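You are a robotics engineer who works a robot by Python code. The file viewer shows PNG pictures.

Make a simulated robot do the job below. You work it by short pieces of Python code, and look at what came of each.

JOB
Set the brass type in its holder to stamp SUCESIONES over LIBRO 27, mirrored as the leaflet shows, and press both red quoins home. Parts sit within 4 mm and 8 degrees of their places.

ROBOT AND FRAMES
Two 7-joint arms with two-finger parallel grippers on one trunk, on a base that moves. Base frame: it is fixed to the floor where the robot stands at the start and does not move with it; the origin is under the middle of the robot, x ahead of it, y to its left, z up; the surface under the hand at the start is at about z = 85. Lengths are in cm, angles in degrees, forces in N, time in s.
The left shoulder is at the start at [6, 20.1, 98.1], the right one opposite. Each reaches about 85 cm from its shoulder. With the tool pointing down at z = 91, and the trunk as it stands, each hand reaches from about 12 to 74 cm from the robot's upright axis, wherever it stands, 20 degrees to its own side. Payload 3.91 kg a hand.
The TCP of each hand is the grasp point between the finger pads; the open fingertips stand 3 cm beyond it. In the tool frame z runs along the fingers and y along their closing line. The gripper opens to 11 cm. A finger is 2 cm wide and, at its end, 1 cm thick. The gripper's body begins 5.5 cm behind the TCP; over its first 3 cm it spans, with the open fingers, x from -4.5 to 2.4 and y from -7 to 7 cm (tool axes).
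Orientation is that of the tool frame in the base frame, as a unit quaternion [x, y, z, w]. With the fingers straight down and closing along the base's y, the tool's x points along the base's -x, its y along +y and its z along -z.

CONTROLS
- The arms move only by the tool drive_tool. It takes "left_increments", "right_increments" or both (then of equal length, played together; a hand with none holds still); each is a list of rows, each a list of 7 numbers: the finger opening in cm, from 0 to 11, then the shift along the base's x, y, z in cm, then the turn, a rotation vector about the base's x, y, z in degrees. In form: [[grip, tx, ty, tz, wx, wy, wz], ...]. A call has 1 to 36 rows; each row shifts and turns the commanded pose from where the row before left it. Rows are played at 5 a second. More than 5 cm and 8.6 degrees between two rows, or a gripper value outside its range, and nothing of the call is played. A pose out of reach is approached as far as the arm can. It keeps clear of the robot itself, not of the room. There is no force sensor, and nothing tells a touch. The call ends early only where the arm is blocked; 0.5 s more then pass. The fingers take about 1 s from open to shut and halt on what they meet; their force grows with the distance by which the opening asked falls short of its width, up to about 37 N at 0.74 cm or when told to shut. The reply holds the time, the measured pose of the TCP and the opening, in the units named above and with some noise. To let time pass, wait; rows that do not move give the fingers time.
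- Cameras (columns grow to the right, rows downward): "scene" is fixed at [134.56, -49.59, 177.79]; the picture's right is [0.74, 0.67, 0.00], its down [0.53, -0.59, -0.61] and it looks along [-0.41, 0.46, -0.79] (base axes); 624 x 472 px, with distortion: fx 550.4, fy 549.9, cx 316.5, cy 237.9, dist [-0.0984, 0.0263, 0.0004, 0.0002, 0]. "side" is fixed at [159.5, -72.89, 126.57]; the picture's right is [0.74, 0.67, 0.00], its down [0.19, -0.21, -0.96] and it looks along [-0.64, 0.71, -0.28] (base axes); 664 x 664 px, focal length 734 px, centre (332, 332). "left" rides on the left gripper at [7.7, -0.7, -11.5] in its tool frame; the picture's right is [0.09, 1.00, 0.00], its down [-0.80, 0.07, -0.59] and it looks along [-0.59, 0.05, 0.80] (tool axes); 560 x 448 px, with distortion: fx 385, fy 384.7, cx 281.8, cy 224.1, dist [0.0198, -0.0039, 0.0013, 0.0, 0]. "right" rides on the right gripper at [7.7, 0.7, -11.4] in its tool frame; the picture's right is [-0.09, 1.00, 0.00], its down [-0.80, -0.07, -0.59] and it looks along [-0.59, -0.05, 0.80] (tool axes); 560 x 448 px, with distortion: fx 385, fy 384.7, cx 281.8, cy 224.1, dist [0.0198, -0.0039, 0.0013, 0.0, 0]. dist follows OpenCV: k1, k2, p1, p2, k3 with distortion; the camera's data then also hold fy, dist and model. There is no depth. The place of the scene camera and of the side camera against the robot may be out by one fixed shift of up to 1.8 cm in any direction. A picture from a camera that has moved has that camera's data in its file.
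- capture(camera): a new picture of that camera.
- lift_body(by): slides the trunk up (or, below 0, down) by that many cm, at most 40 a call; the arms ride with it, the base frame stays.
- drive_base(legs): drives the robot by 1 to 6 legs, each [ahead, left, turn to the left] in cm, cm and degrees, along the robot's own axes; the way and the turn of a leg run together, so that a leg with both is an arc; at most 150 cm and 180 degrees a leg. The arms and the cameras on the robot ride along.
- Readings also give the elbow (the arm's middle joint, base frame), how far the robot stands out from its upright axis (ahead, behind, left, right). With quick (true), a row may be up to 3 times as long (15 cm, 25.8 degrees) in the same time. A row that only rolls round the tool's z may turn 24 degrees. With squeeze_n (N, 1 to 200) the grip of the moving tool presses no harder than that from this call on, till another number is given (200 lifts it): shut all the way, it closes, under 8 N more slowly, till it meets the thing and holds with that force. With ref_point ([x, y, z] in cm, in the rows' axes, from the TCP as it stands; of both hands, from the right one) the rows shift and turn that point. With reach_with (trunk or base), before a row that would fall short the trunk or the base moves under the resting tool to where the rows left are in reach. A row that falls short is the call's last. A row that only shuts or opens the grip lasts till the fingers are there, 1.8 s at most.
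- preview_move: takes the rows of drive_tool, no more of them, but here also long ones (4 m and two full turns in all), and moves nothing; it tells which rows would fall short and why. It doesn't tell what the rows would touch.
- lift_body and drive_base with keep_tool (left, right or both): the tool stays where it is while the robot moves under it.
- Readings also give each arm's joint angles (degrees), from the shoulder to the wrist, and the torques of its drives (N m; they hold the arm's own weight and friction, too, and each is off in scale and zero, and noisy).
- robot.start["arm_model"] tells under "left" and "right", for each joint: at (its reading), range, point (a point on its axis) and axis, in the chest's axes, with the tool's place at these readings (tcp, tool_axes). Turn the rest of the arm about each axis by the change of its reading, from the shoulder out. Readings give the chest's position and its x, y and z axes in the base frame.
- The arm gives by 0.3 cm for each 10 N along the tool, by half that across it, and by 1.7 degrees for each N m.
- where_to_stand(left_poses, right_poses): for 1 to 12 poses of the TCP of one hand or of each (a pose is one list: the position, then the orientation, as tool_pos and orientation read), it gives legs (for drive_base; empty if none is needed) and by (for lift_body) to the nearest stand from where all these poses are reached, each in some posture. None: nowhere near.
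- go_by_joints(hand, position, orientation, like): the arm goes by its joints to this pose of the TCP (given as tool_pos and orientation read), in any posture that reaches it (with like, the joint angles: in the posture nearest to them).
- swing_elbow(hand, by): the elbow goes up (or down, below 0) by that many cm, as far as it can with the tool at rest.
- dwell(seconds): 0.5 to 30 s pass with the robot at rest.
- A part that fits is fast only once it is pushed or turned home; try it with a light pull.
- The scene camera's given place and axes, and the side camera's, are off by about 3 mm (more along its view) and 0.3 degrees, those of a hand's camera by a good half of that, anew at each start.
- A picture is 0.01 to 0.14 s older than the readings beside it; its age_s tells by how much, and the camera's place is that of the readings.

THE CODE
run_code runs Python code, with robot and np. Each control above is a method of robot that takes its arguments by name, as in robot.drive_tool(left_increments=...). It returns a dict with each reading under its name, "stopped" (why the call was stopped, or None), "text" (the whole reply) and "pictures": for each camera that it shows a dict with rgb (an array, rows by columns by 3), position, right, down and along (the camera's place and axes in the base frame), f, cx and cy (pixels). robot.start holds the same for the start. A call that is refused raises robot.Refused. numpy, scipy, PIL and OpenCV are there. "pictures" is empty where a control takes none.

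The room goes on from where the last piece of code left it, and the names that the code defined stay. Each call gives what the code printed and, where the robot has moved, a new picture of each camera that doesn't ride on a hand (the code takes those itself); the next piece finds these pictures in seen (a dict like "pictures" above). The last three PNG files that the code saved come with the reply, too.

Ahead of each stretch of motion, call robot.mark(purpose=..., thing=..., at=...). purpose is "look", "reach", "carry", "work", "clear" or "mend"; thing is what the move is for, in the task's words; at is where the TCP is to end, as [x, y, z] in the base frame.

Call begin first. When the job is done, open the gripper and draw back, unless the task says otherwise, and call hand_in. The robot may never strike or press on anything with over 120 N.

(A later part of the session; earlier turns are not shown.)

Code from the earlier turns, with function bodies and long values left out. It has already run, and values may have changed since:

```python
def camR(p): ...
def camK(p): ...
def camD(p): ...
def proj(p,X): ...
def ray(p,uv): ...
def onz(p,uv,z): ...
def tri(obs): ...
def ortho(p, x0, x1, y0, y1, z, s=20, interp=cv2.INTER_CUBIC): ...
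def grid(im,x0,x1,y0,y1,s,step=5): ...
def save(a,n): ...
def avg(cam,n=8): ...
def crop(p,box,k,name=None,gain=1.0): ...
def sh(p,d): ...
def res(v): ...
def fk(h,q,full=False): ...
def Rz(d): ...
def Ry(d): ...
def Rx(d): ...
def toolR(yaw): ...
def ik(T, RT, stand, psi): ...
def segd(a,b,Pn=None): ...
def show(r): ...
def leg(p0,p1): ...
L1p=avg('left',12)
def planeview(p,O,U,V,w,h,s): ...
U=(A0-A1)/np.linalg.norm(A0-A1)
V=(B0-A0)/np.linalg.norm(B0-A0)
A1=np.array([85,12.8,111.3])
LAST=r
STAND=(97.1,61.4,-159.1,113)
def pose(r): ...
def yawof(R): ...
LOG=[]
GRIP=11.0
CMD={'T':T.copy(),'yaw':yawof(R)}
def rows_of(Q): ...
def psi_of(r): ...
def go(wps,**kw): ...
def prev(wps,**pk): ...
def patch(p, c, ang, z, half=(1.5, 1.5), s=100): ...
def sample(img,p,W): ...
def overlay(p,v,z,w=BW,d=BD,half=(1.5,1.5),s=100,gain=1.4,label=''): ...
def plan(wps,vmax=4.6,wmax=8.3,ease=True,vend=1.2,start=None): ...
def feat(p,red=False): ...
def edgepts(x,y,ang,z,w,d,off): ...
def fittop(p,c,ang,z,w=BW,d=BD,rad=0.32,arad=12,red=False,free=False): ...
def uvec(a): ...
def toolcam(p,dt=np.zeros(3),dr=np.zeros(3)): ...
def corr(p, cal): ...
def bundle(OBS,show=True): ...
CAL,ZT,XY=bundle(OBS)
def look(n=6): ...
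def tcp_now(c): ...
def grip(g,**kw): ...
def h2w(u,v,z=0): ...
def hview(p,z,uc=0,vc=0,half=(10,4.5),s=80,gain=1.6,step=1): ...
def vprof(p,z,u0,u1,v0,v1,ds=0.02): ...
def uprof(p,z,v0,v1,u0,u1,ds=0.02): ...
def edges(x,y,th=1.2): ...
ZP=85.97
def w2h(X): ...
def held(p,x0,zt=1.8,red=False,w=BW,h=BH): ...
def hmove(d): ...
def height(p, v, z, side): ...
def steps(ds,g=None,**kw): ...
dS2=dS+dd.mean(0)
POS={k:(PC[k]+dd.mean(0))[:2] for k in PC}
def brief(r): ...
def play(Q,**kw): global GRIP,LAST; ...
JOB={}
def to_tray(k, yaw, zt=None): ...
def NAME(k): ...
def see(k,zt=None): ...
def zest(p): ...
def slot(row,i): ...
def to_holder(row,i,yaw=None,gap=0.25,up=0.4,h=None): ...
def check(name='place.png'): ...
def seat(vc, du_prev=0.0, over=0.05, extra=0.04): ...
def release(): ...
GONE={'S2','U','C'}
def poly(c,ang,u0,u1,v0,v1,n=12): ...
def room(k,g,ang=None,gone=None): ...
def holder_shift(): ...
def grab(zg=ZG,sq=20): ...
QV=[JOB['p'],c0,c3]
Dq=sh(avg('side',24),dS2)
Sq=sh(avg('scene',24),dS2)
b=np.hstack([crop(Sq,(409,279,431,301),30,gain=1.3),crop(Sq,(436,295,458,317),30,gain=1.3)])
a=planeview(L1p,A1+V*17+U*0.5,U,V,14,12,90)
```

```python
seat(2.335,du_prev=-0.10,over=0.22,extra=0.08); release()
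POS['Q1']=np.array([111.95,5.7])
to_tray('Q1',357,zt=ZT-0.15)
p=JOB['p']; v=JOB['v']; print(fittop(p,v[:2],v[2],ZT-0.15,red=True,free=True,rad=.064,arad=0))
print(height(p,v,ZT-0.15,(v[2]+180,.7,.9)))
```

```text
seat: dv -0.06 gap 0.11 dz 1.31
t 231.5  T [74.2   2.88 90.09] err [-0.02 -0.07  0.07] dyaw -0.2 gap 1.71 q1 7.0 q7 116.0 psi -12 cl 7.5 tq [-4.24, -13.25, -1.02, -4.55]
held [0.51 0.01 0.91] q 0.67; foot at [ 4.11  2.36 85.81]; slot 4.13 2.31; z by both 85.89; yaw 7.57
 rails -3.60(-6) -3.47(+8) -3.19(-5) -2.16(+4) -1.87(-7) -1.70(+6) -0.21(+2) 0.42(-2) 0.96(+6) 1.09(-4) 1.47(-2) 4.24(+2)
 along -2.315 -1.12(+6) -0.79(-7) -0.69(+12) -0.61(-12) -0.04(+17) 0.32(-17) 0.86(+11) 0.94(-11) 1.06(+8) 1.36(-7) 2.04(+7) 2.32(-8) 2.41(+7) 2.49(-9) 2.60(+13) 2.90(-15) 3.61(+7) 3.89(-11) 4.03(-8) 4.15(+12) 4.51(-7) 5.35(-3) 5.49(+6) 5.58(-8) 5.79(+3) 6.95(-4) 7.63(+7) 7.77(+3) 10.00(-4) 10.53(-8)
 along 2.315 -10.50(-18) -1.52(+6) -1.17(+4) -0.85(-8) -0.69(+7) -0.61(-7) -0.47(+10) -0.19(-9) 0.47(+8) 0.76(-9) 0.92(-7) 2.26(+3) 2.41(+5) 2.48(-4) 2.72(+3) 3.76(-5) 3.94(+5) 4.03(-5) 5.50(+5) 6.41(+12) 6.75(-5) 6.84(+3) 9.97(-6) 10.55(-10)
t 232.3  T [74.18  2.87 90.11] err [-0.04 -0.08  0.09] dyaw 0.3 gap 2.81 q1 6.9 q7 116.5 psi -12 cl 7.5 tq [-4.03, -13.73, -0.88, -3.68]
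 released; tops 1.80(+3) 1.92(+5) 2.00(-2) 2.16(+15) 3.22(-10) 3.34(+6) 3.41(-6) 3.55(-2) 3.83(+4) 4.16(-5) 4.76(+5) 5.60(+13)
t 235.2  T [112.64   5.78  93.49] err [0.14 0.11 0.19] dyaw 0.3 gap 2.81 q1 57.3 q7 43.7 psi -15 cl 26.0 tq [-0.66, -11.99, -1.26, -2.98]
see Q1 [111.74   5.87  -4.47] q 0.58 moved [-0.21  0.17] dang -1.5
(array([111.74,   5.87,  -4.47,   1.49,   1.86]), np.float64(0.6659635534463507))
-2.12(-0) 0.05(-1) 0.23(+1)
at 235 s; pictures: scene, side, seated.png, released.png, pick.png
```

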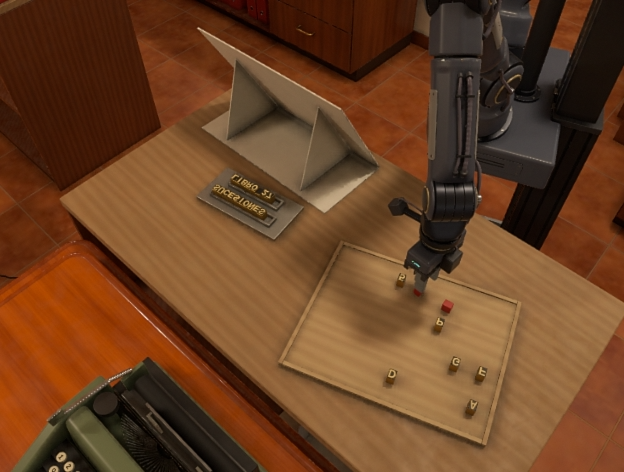

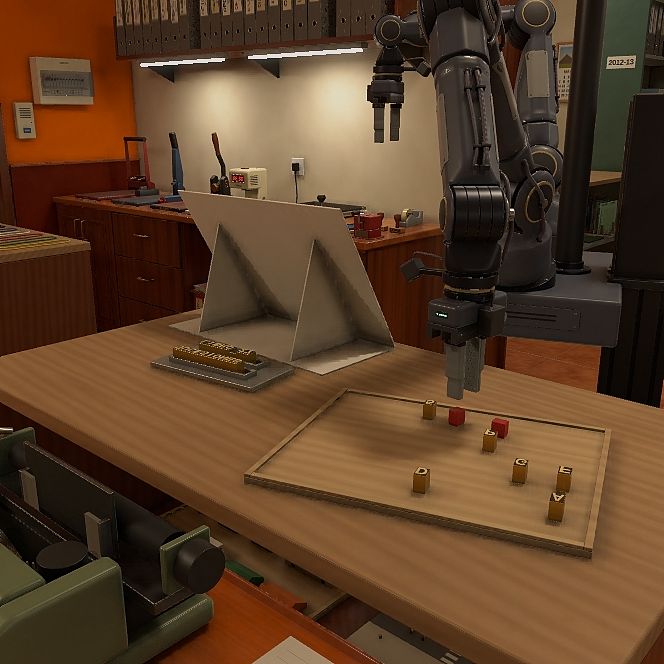

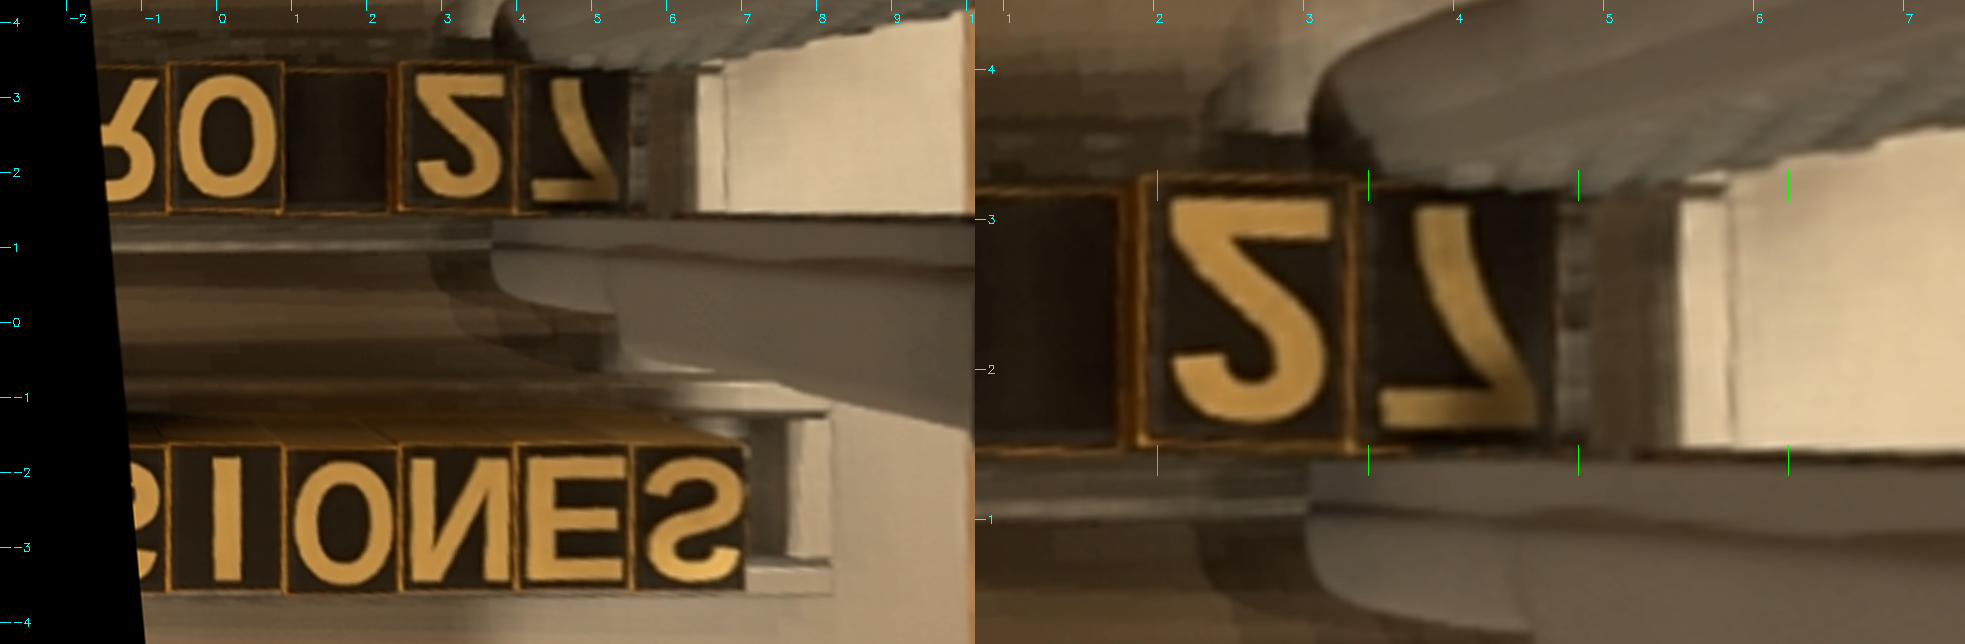

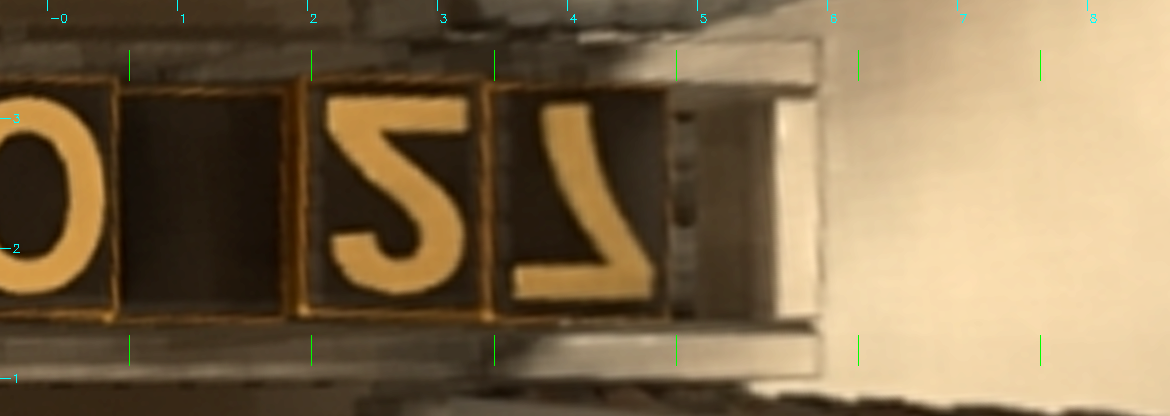

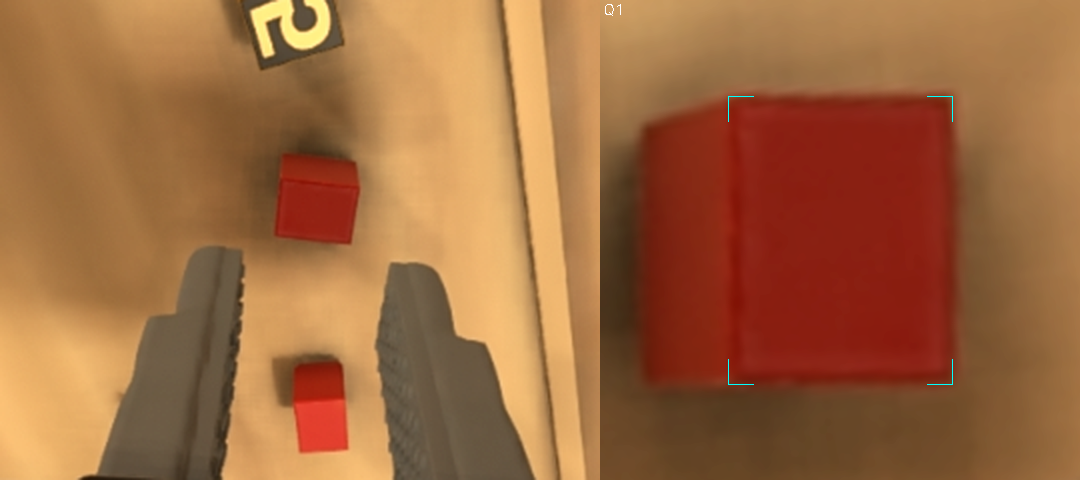

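```python
p=JOB['p']; v=JOB['v']
lum=p['rgb']@np.array([.3,.59,.11]); Rr=p['rgb'][...,0].astype(float); Gg=p['rgb'][...,1].astype(float)
us=np.arange(-1.8,1.2,.01); ss=np.linspace(-.6,.6,25); S_,U_=np.meshgrid(ss,us)
W=np.r_[v[:2],ZT-.15]+U_[...,None]*uvec(v[2])+S_[...,None]*uvec(v[2]+90)
print('lum',edges(us,sample(lum,p,W).mean(1),0.3)); print('G',edges(us,sample(Gg,p,W).mean(1),0.3))
d=p['position']-np.r_[v[:2],ZT-.15]; print('camera',d@uvec(v[2]),d[2])
ss=np.arange(-1.3,1.3,.01); us2=np.linspace(-.5,.5,25); U_,S_=np.meshgrid(us2,ss)
W=np.r_[v[:2],ZT-.15]+U_[...,None]*uvec(v[2])+S_[...,None]*uvec(v[2]+90)
print('across',edges(ss,sample(lum,p,W).mean(1),0.3))
for nm,q in zip(('O1 hover','T0','T3','O1 grip','Q1 hover'),QV+[p]):
    for k,a in (('Q1',-4.5),('Q2',97.5)):
        print(nm,k,proj(q,np.r_[POS[k],87.7]))
save(np.hstack([crop(p,(255,85,325,155),9,gain=1.8),crop(p,(255,185,325,255),9,gain=1.3),crop(QV[0],(105,105,175,175),9,gain=1.5)]),'a.png')
```

```text
lum -1.51(-1) -1.38(-1) -1.13(+0) -0.68(-1) -0.61(+1) 0.55(+0) 0.64(-0) 0.73(+2) 0.93(+1) 1.07(+0) 1.15(+0)
G -1.51(-0) -1.32(-1) -1.23(-1) -0.69(-2) -0.61(+1) 0.55(+0) 0.73(+3) 0.93(+1) 1.03(+0) 1.15(+0)
camera -6.775433508226819 16.82115413388793
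across -0.90(-2) -0.82(+1) -0.71(-0) 0.75(+0) 0.90(+5) 1.21(+0)
O1 hover Q1 [138.68 153.21]
O1 hover Q2 [263.2  188.19]
T0 Q1 [137.21 133.47]
T0 Q2 [144.26  40.96]
T3 Q1 [ 7.67 48.99]
T3 Q2 [ -24.98 -161.25]
O1 grip Q1 [119.05 196.3 ]
O1 grip Q2 [263.6  231.06]
Q1 hover Q1 [283.75 128.61]
Q1 hover Q2 [286.88 235.1 ]
at 235 s; pictures: a.png
```

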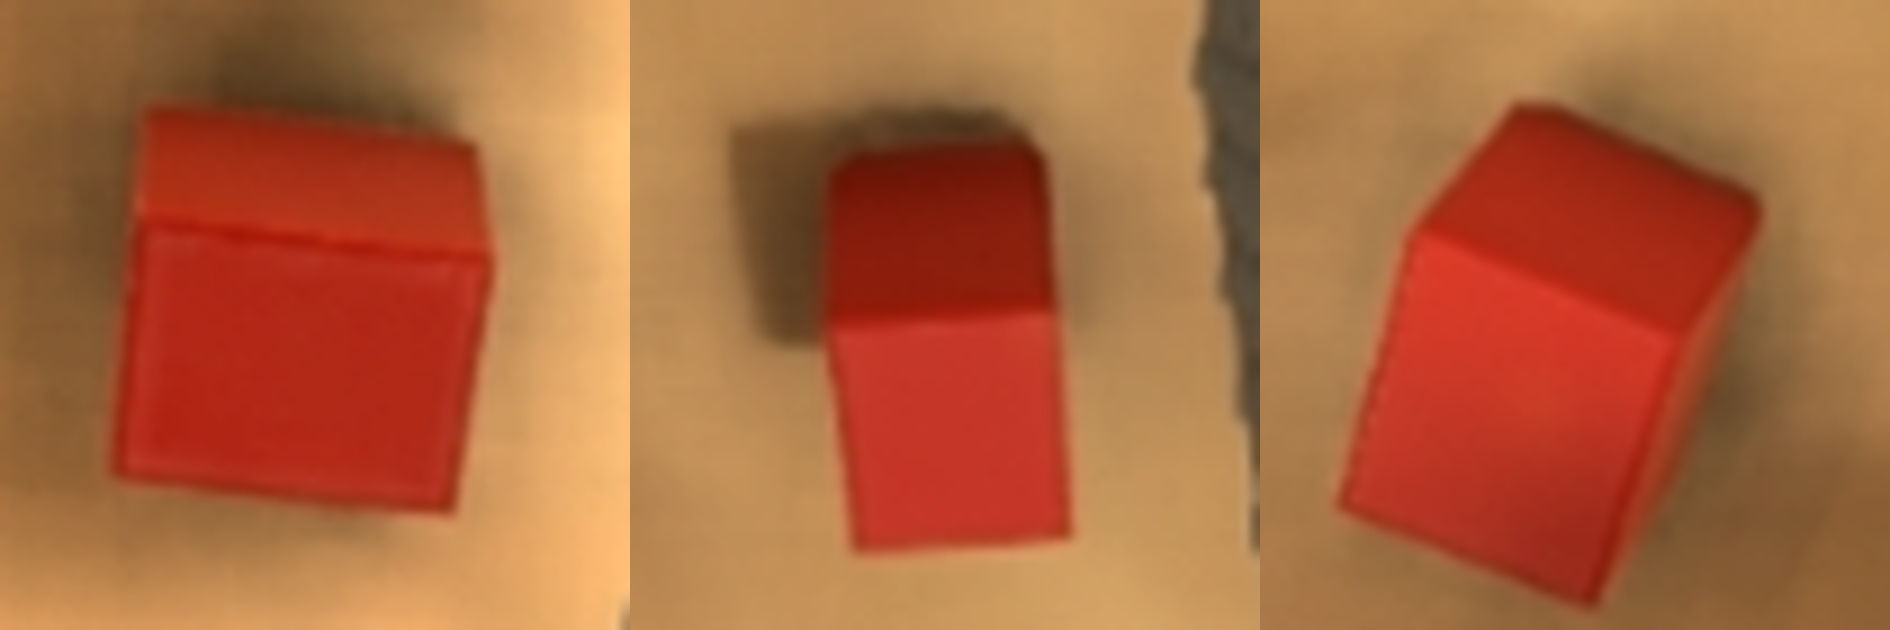

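```python
QH=1.95; ZQ=85.76+QH
see('Q1',ZQ)
grab(zg=2.15,sq=37); GONE.add('Q1'); to_holder(0,10,gap=0.08,up=0.45,h=QH)
```

```text
see Q1 [111.78   5.87  -4.29] q 0.55 moved [-0.17  0.17] dang -1.3
t 236.2  T [112.26   5.72  89.82] err [ 0.03 -0.08  0.04] dyaw 0.2 gap 2.81 q1 61.5 q7 38.5 psi -15 cl 24.6 tq [0.05, -12.08, -0.79, -2.57]
t 236.9  T [112.24   5.74  89.85] err [ 0.01 -0.06  0.07] dyaw 0.2 gap 1.67 q1 61.3 q7 38.6 psi -15 cl 24.5 tq [-0.15, -12.14, -1.11, -3.04]
grabbed: top at tool z 2.12 gap 1.67
in hand [0.34 0.01 0.61] 0.49
t 239.7  T [77.6  -1.3  91.31] err [-0.03 -0.1  -0.01] dyaw -0.0 gap 1.67 q1 12.9 q7 110.7 psi -13 cl 10.7 tq [-4.35, -13.73, -0.48, -4.67]
held [0.35 0.01 0.92] q 0.55; foot at [ 7.05 -2.31 87.25]; slot 6.92 -2.31; z by both 87.25; yaw 7.65
 rails -3.65(+4) -3.53(-4) -3.31(-3) -3.17(+2) -3.10(-4) -2.95(+7) -2.68(-8) -2.30(+7) -2.02(-8) -1.83(+2) -1.62(+9) -1.33(-10) -1.22(+4) -1.14(-3) -1.04(+2) -0.79(+3) -0.35(+2) 0.60(-6) 0.97(+14) 1.10(-3) 1.30(-10) 1.40(+6) 1.90(-3) 2.07(+8) 2.37(-5) 3.73(-3) 3.83(+4)
 along -2.315 -8.42(-19) 1.45(+5) 1.78(+10) 2.06(-11) 2.17(+8) 2.24(-8) 2.35(+16) 2.64(-12) 3.35(+14) 3.64(-15) 3.72(+5) 3.78(-6) 3.89(+14) 4.24(-10) 5.10(-5) 5.24(+6) 5.33(-5) 5.53(+5) 5.85(-3) 6.69(-4) 9.17(+18) 10.33(-9)
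 along 2.315 2.14(+4) 2.20(+4) 2.48(+4) 3.18(+4) 3.53(-7) 3.73(+4) 3.81(-4) 4.02(+4) 5.11(-4) 5.29(+8) 5.78(-4) 5.94(-5) 6.35(+3) 6.54(+10) 6.86(-7) 6.95(+4) 10.31(-12)
at 240 s; pictures: scene, side, pick.png, place.png
```

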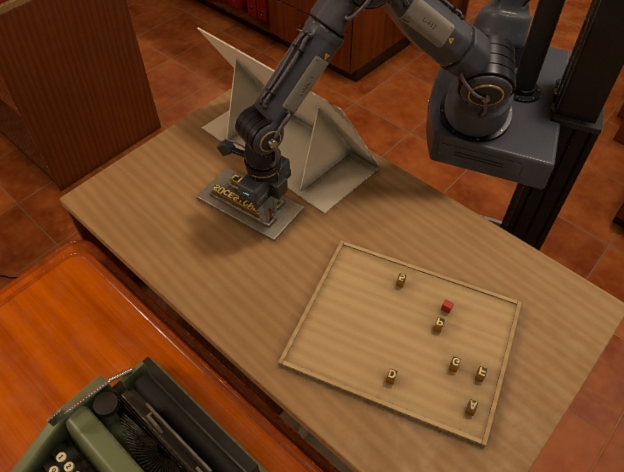

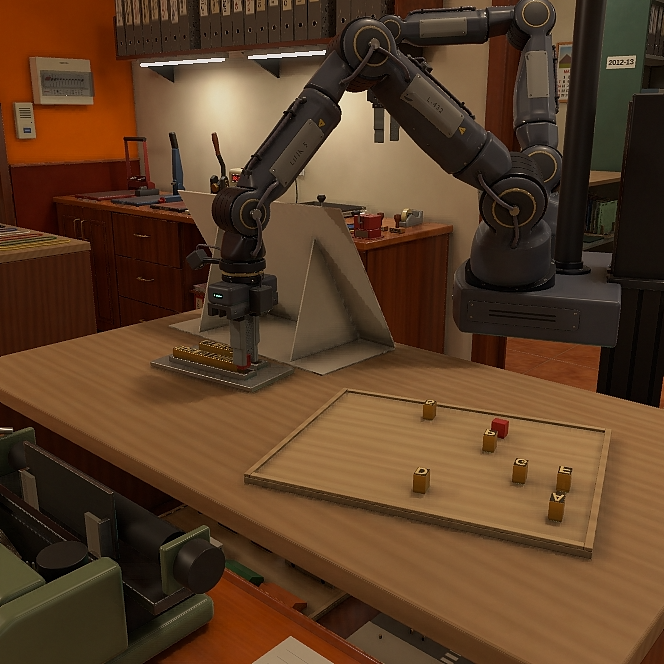

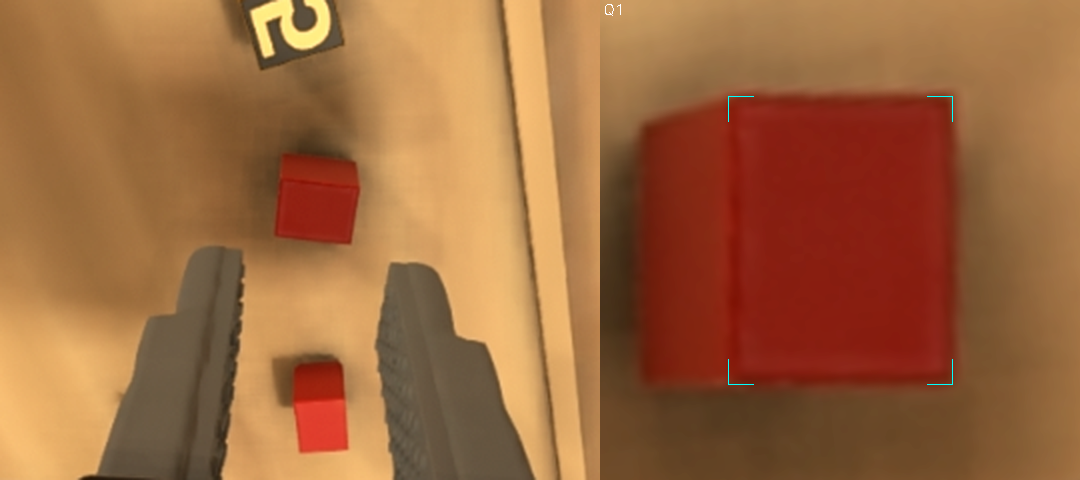

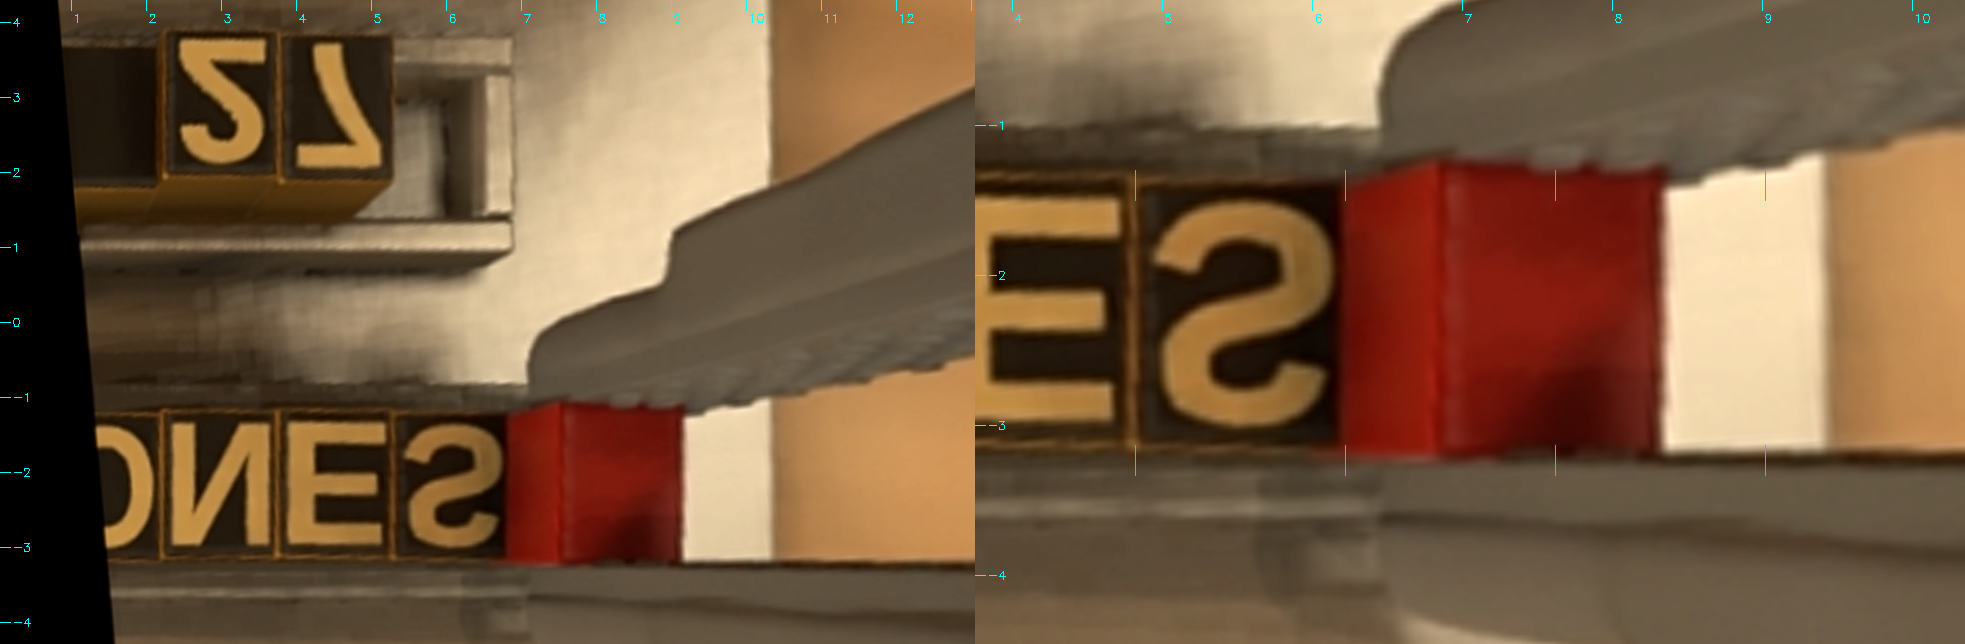

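```python
robot.mark(purpose='work',thing='red quoin (press home)',at=[float(CMD['T'][0]),float(CMD['T'][1]),ZP+QH+JOB['ztool']])
steps([(-.04,.08,-.1),(0,0,-.3),(0,0,-.35),(0,0,-.3),(0,0,-.2),(0,0,-.15)])
p=check('seated.png'); QP=[p]
```

```text
t 241.1  T [77.51 -1.26 89.97] err [-0.07 -0.14  0.05] dyaw -0.1 gap 1.67 q1 14.0 q7 110.0 psi -13 cl 9.9 tq [-4.37, -13.61, -0.49, -4.28]
held [0.35 0.01 0.63] q 0.74; foot at [ 6.93 -2.3  85.78]; slot 6.92 -2.31; z by both 85.84; yaw 7.60
 rails -3.73(+5) -3.61(-4) -3.27(+3) -3.20(-5) -3.04(+8) -2.77(-9) -2.38(+8) -2.11(-9) -1.94(+3) -1.71(+9) -1.43(-10) -1.31(+3) -1.23(-2) -0.46(+3) 0.47(-6) 0.86(+13) 0.98(-2) 1.18(-10) 1.28(+8) 1.81(-4) 1.99(+7) 2.28(-6) 3.63(-3) 3.73(+5)
 along -2.315 -7.80(-19) 1.09(+3) 1.66(+9) 1.94(-11) 2.05(+8) 2.12(-8) 2.23(+15) 2.52(-13) 3.22(+13) 3.52(-16) 3.60(+5) 3.66(-7) 3.77(+13) 4.12(-11) 4.97(-4) 5.12(+6) 5.20(-6) 5.40(+7) 5.72(-4) 6.24(+3) 6.58(-6) 8.17(+18) 10.06(-9)
 along 2.315 2.00(+4) 2.08(+5) 2.15(-3) 2.37(+4) 3.06(+4) 3.41(-7) 3.60(+5) 3.68(-5) 3.89(+4) 4.99(-4) 5.16(+9) 5.62(-4) 5.73(-4) 6.15(+4) 6.35(+9) 6.66(-7) 6.74(+4) 10.03(-12)
at 241 s; pictures: scene, side, seated.png
```

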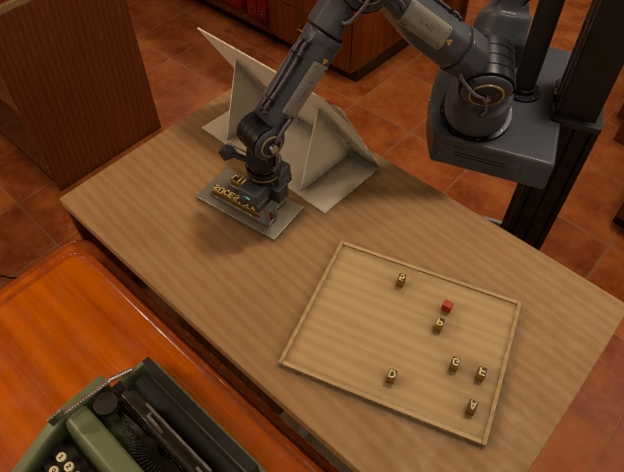

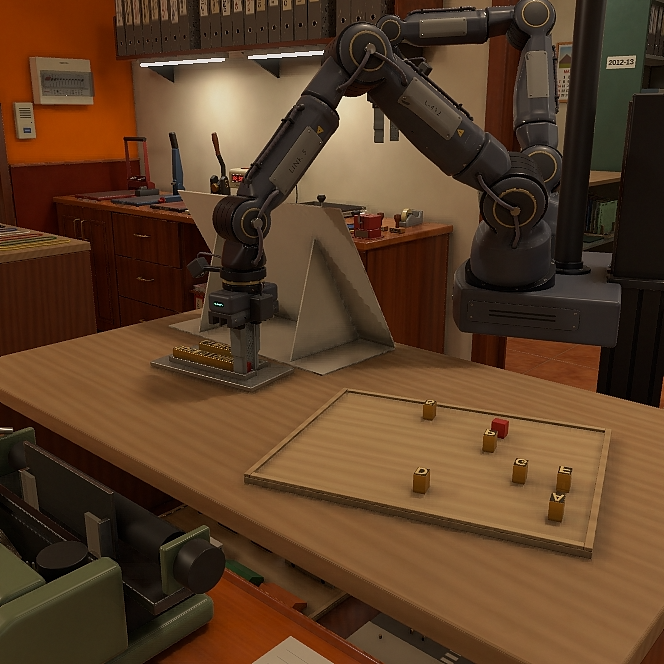

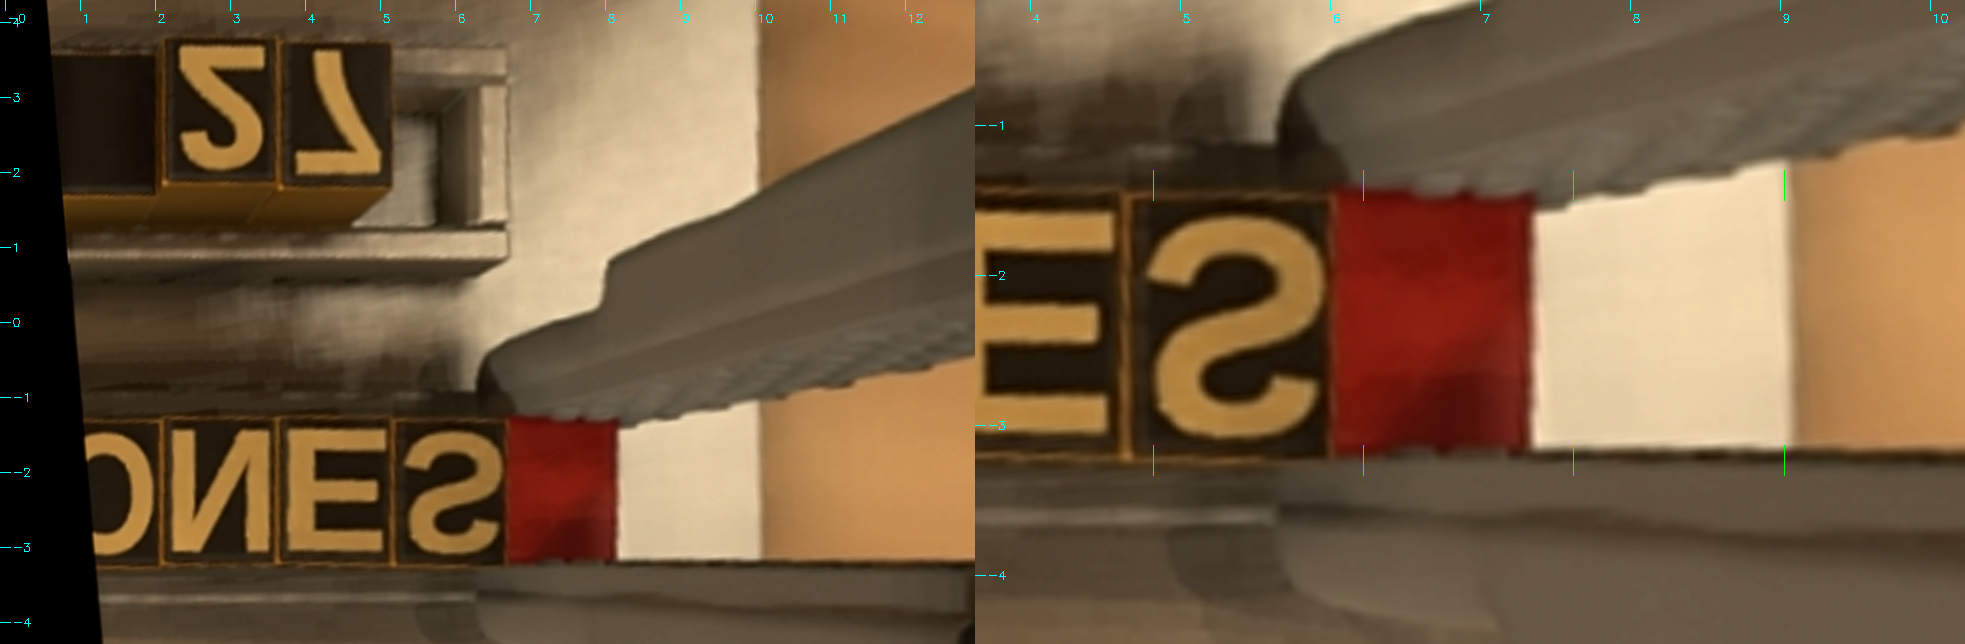

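```python
def qstate(p,u_prev=None):
    # where the held quoin's far edge and the letters' joints show, in tool axes (free of the readings' noise)
    tc=toolcam(p,CAL[:3],CAL[3:]); xs=np.arange(-1.5,6,.01); ys=np.linspace(-.8,-.7,6); Y,X=np.meshgrid(ys,xs)
    W=np.stack([X,Y,np.full_like(X,JOB['ztool'])],-1); lum=p['rgb']@np.array([.3,.59,.11])
    print('  tool-x edges',edges(xs,sample(lum,tc,W).mean(1),1.0))
qstate(QP[0])
steps([(0,0,-.3),(0,0,-.3),(0,0,-.2),(0,0,0),(0,0,0)])
p=look(6); QP.append(p); qstate(p)
save(np.hstack([crop(q,(215,40,365,230),4,gain=1.7) for q in QP]),'a.png')
```

```text
tool-x edges -0.33(-14) -0.23(+1) 1.09(-3) 1.38(+2) 1.54(+1) 1.87(-2) 1.94(-1) 2.11(-3) 2.33(+1) 2.45(+5) 2.52(-5) 2.60(+5) 3.77(-3) 3.89(+7) 3.95(-5) 4.02(+7) 4.29(-7) 4.86(+7) 4.98(-1) 5.22(-7) 5.33(+5) 5.40(-7) 5.74(+4)
t 242.2  T [77.72 -1.19 89.96] err [ 0.14 -0.07  0.84] dyaw -0.1 gap 1.67 q1 14.3 q7 109.9 psi -14 cl 9.9 tq [-3.9, -7.88, 1.55, -1.97]
Traceback (most recent call last):
  File "code70", line 8, in <module>
    steps([(0,0,-.3),(0,0,-.3),(0,0,-.2),(0,0,0),(0,0,0)])
    ~~~~~^^^^^^^^^^^^^^^^^^^^^^^^^^^^^^^^^^^^^^^^^^^^^^^^^
  File "code28", line 10, in steps
    return play(np.array(Q),**kw)
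  File "code31", line 15, in play
    if r['stopped'] or np.linalg.norm(pose(r)[0]-CMD['T'])>0.8: raise RuntimeError('stopped: '+str(r['stopped']))
                                                                ^^^^^^^^^^^^^^^^^^^^^^^^^^^^^^^^^^^^^^^^^^^^^^^^^
RuntimeError: stopped: None
at 242 s; pictures: scene, side
```

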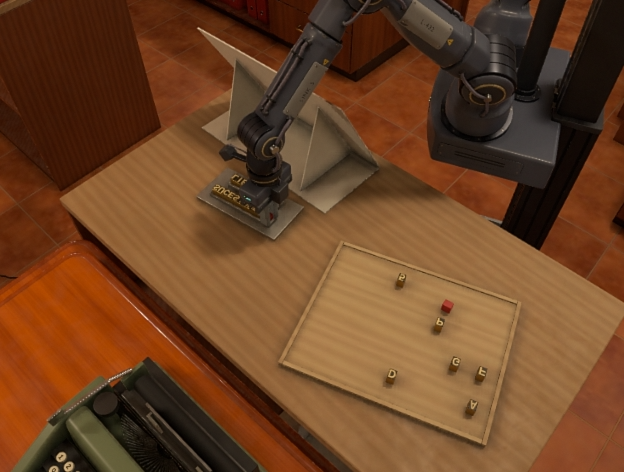

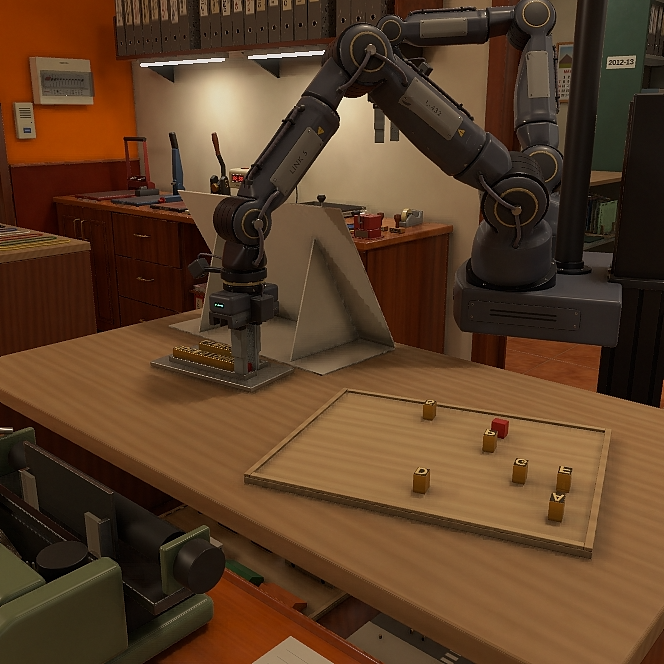

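```python
def play(Q,tol=0.8,**kw):
    global GRIP,LAST
    rows=rows_of(Q)
    for i in range(0,len(rows),36):
        r=robot.drive_tool(left_increments=rows[i:i+36],**kw)
        j=min(i+36,len(rows)); CMD['T']=Q[j,:3].copy(); CMD['yaw']=Q[j,3]; GRIP=Q[j,4]; LAST=r; LOG.append(r); brief(r)
        extra=[l for l in r['text'].split('\n') if not l.startswith(('t:','left_','right_','trunk travel','robot x','stands out','chest ','left joints allow'))]
        if extra: print('  !!',extra)
        if r['stopped'] or np.linalg.norm(pose(r)[0]-CMD['T'])>tol: raise RuntimeError('stopped: '+str(r['stopped']))
    return r
def force(r,r0):
    q=np.array(r['left_joint angles']); T,RT,pts,axs=fk('left',q,True)
    J=np.array([np.cross(axs[i],(T-pts[i])/100) for i in range(7)])
    d=np.array(r['left_joint torques'])-np.array(r0['left_joint torques'])
    return Rz(STAND[2])@np.linalg.lstsq(J[:4],d[:4],rcond=None)[0]
R0q=LOG[-2]; print('force',force(LAST,R0q))
p=look(6); QP.append(p); qstate(QP[0]); qstate(p); print(np.degrees(pose(LAST)[1][:2,2]))
save(np.hstack([crop(q,(215,40,365,230),5,gain=1.7) for q in QP]),'a.png')
```

```text
force [ -2.57   0.05 -14.66]
  tool-x edges -0.33(-14) -0.23(+1) 1.09(-3) 1.38(+2) 1.54(+1) 1.87(-2) 1.94(-1) 2.11(-3) 2.33(+1) 2.45(+5) 2.52(-5) 2.60(+5) 3.77(-3) 3.89(+7) 3.95(-5) 4.02(+7) 4.29(-7) 4.86(+7) 4.98(-1) 5.22(-7) 5.33(+5) 5.40(-7) 5.74(+4)
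  tool-x edges -0.33(-14) -0.23(+1) 1.09(-2) 1.17(+3) 1.22(-2) 1.51(+2) 1.67(+2) 1.99(-1) 2.14(-2) 2.59(+5) 2.65(-5) 2.75(+4) 3.93(-3) 4.03(+6) 4.09(-6) 4.16(+5) 4.44(-6) 5.01(+5) 5.36(-4) 5.48(+7) 5.54(-7) 5.93(+4)
[ 0.24 -0.21]
at 242 s; pictures: a.png
```

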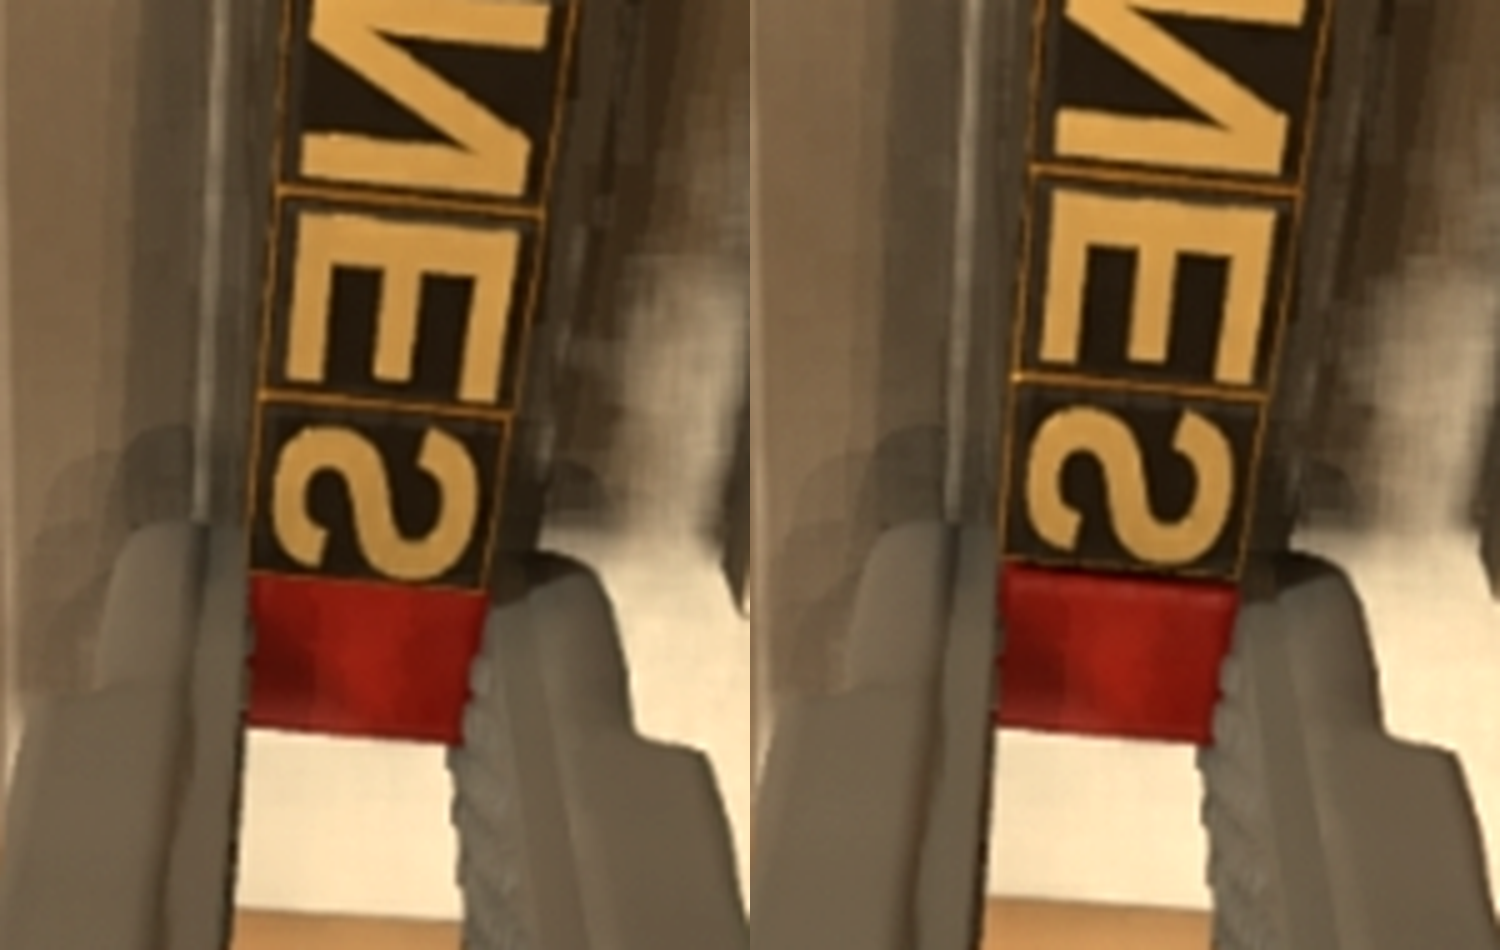

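```python
robot.mark(purpose='work',thing='red quoin (light pull to try it)',at=[float(CMD['T'][0]),float(CMD['T'][1]),90.0])
steps([(.1,0,.45),(0,0,.4),(0,0,.25),(0,0,.2)])
print('force',force(LAST,R0q))
p=look(6); QP.append(p); qstate(p)
save(np.hstack([crop(q,(215,40,365,230),4,gain=1.7) for q in QP]),'a.png')
```

```text
t 243.6  T [77.71 -1.25 90.51] err [ 0.03 -0.14  0.09] dyaw -0.1 gap 1.67 q1 13.8 q7 109.9 psi -13 cl 10.2 tq [-4.29, -13.59, -1.02, -4.26]
force [ 0.57 -0.24  0.15]
  tool-x edges -0.33(-15) -0.23(+1) 1.03(-1) 1.47(-2) 2.64(+1) 2.78(+7) 2.83(-4) 4.16(+5) 4.22(-7) 5.56(+6) 5.62(-8)
at 244 s; pictures: scene, side, a.png
```

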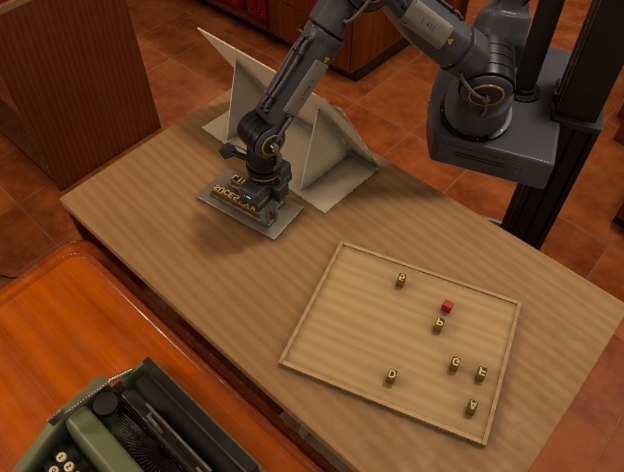

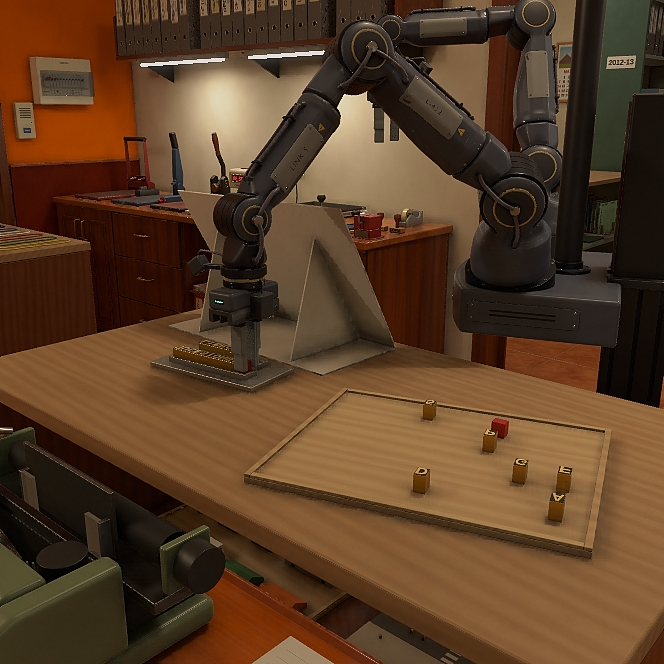

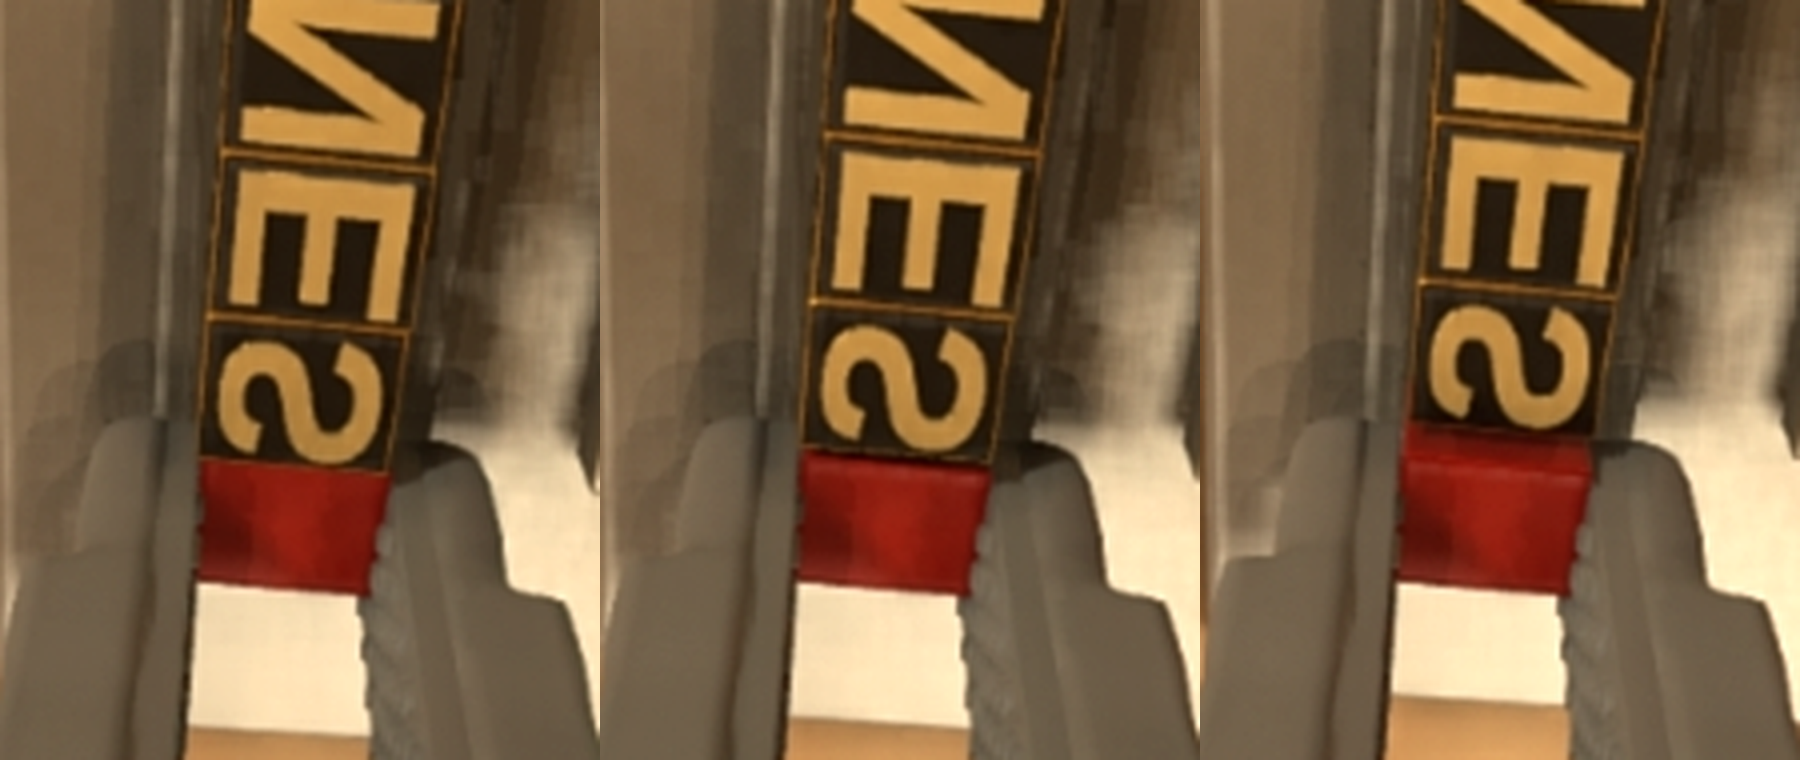

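```python
import inspect
p=look(8)
save(p['rgb'],'a.png')
s=avg('scene',6); sd=avg('side',6)
print(type(s))
a=hview(p,ZP+QH,7.0,-2.3,(4,3),110,1.6); save(a,'b.png')
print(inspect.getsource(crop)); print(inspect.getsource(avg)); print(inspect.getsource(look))
qstate(p)
for q in QP: 
    try: print(q['T']); qstate(q)
    except Exception as e: print(type(q), e)
```

```text
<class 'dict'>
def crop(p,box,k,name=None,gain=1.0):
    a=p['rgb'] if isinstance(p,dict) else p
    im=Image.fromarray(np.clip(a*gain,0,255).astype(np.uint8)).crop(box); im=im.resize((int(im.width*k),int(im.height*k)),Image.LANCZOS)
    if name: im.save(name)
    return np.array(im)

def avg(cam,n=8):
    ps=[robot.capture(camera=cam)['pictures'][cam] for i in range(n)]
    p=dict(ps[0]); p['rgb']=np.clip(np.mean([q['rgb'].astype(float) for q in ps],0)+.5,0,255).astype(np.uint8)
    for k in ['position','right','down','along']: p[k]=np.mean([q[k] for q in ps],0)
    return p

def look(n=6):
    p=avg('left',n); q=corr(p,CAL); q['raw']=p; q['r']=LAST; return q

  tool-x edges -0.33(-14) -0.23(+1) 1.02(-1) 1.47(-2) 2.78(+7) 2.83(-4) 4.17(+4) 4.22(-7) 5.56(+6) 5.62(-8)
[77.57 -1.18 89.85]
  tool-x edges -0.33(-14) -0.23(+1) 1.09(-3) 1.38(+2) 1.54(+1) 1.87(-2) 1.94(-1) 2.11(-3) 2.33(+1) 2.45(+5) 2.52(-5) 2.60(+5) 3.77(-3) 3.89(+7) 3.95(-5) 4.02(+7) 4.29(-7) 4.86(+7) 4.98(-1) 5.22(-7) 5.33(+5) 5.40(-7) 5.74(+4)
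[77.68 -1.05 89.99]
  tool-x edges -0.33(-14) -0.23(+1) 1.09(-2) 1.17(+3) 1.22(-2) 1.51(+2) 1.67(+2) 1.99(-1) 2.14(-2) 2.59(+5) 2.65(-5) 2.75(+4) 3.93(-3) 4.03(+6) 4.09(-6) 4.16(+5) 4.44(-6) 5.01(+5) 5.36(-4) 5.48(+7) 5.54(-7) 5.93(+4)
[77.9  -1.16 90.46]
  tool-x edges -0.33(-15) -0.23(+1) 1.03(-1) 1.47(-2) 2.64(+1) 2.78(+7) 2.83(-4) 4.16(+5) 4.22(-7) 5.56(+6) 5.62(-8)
at 244 s; pictures: a.png, b.png
```

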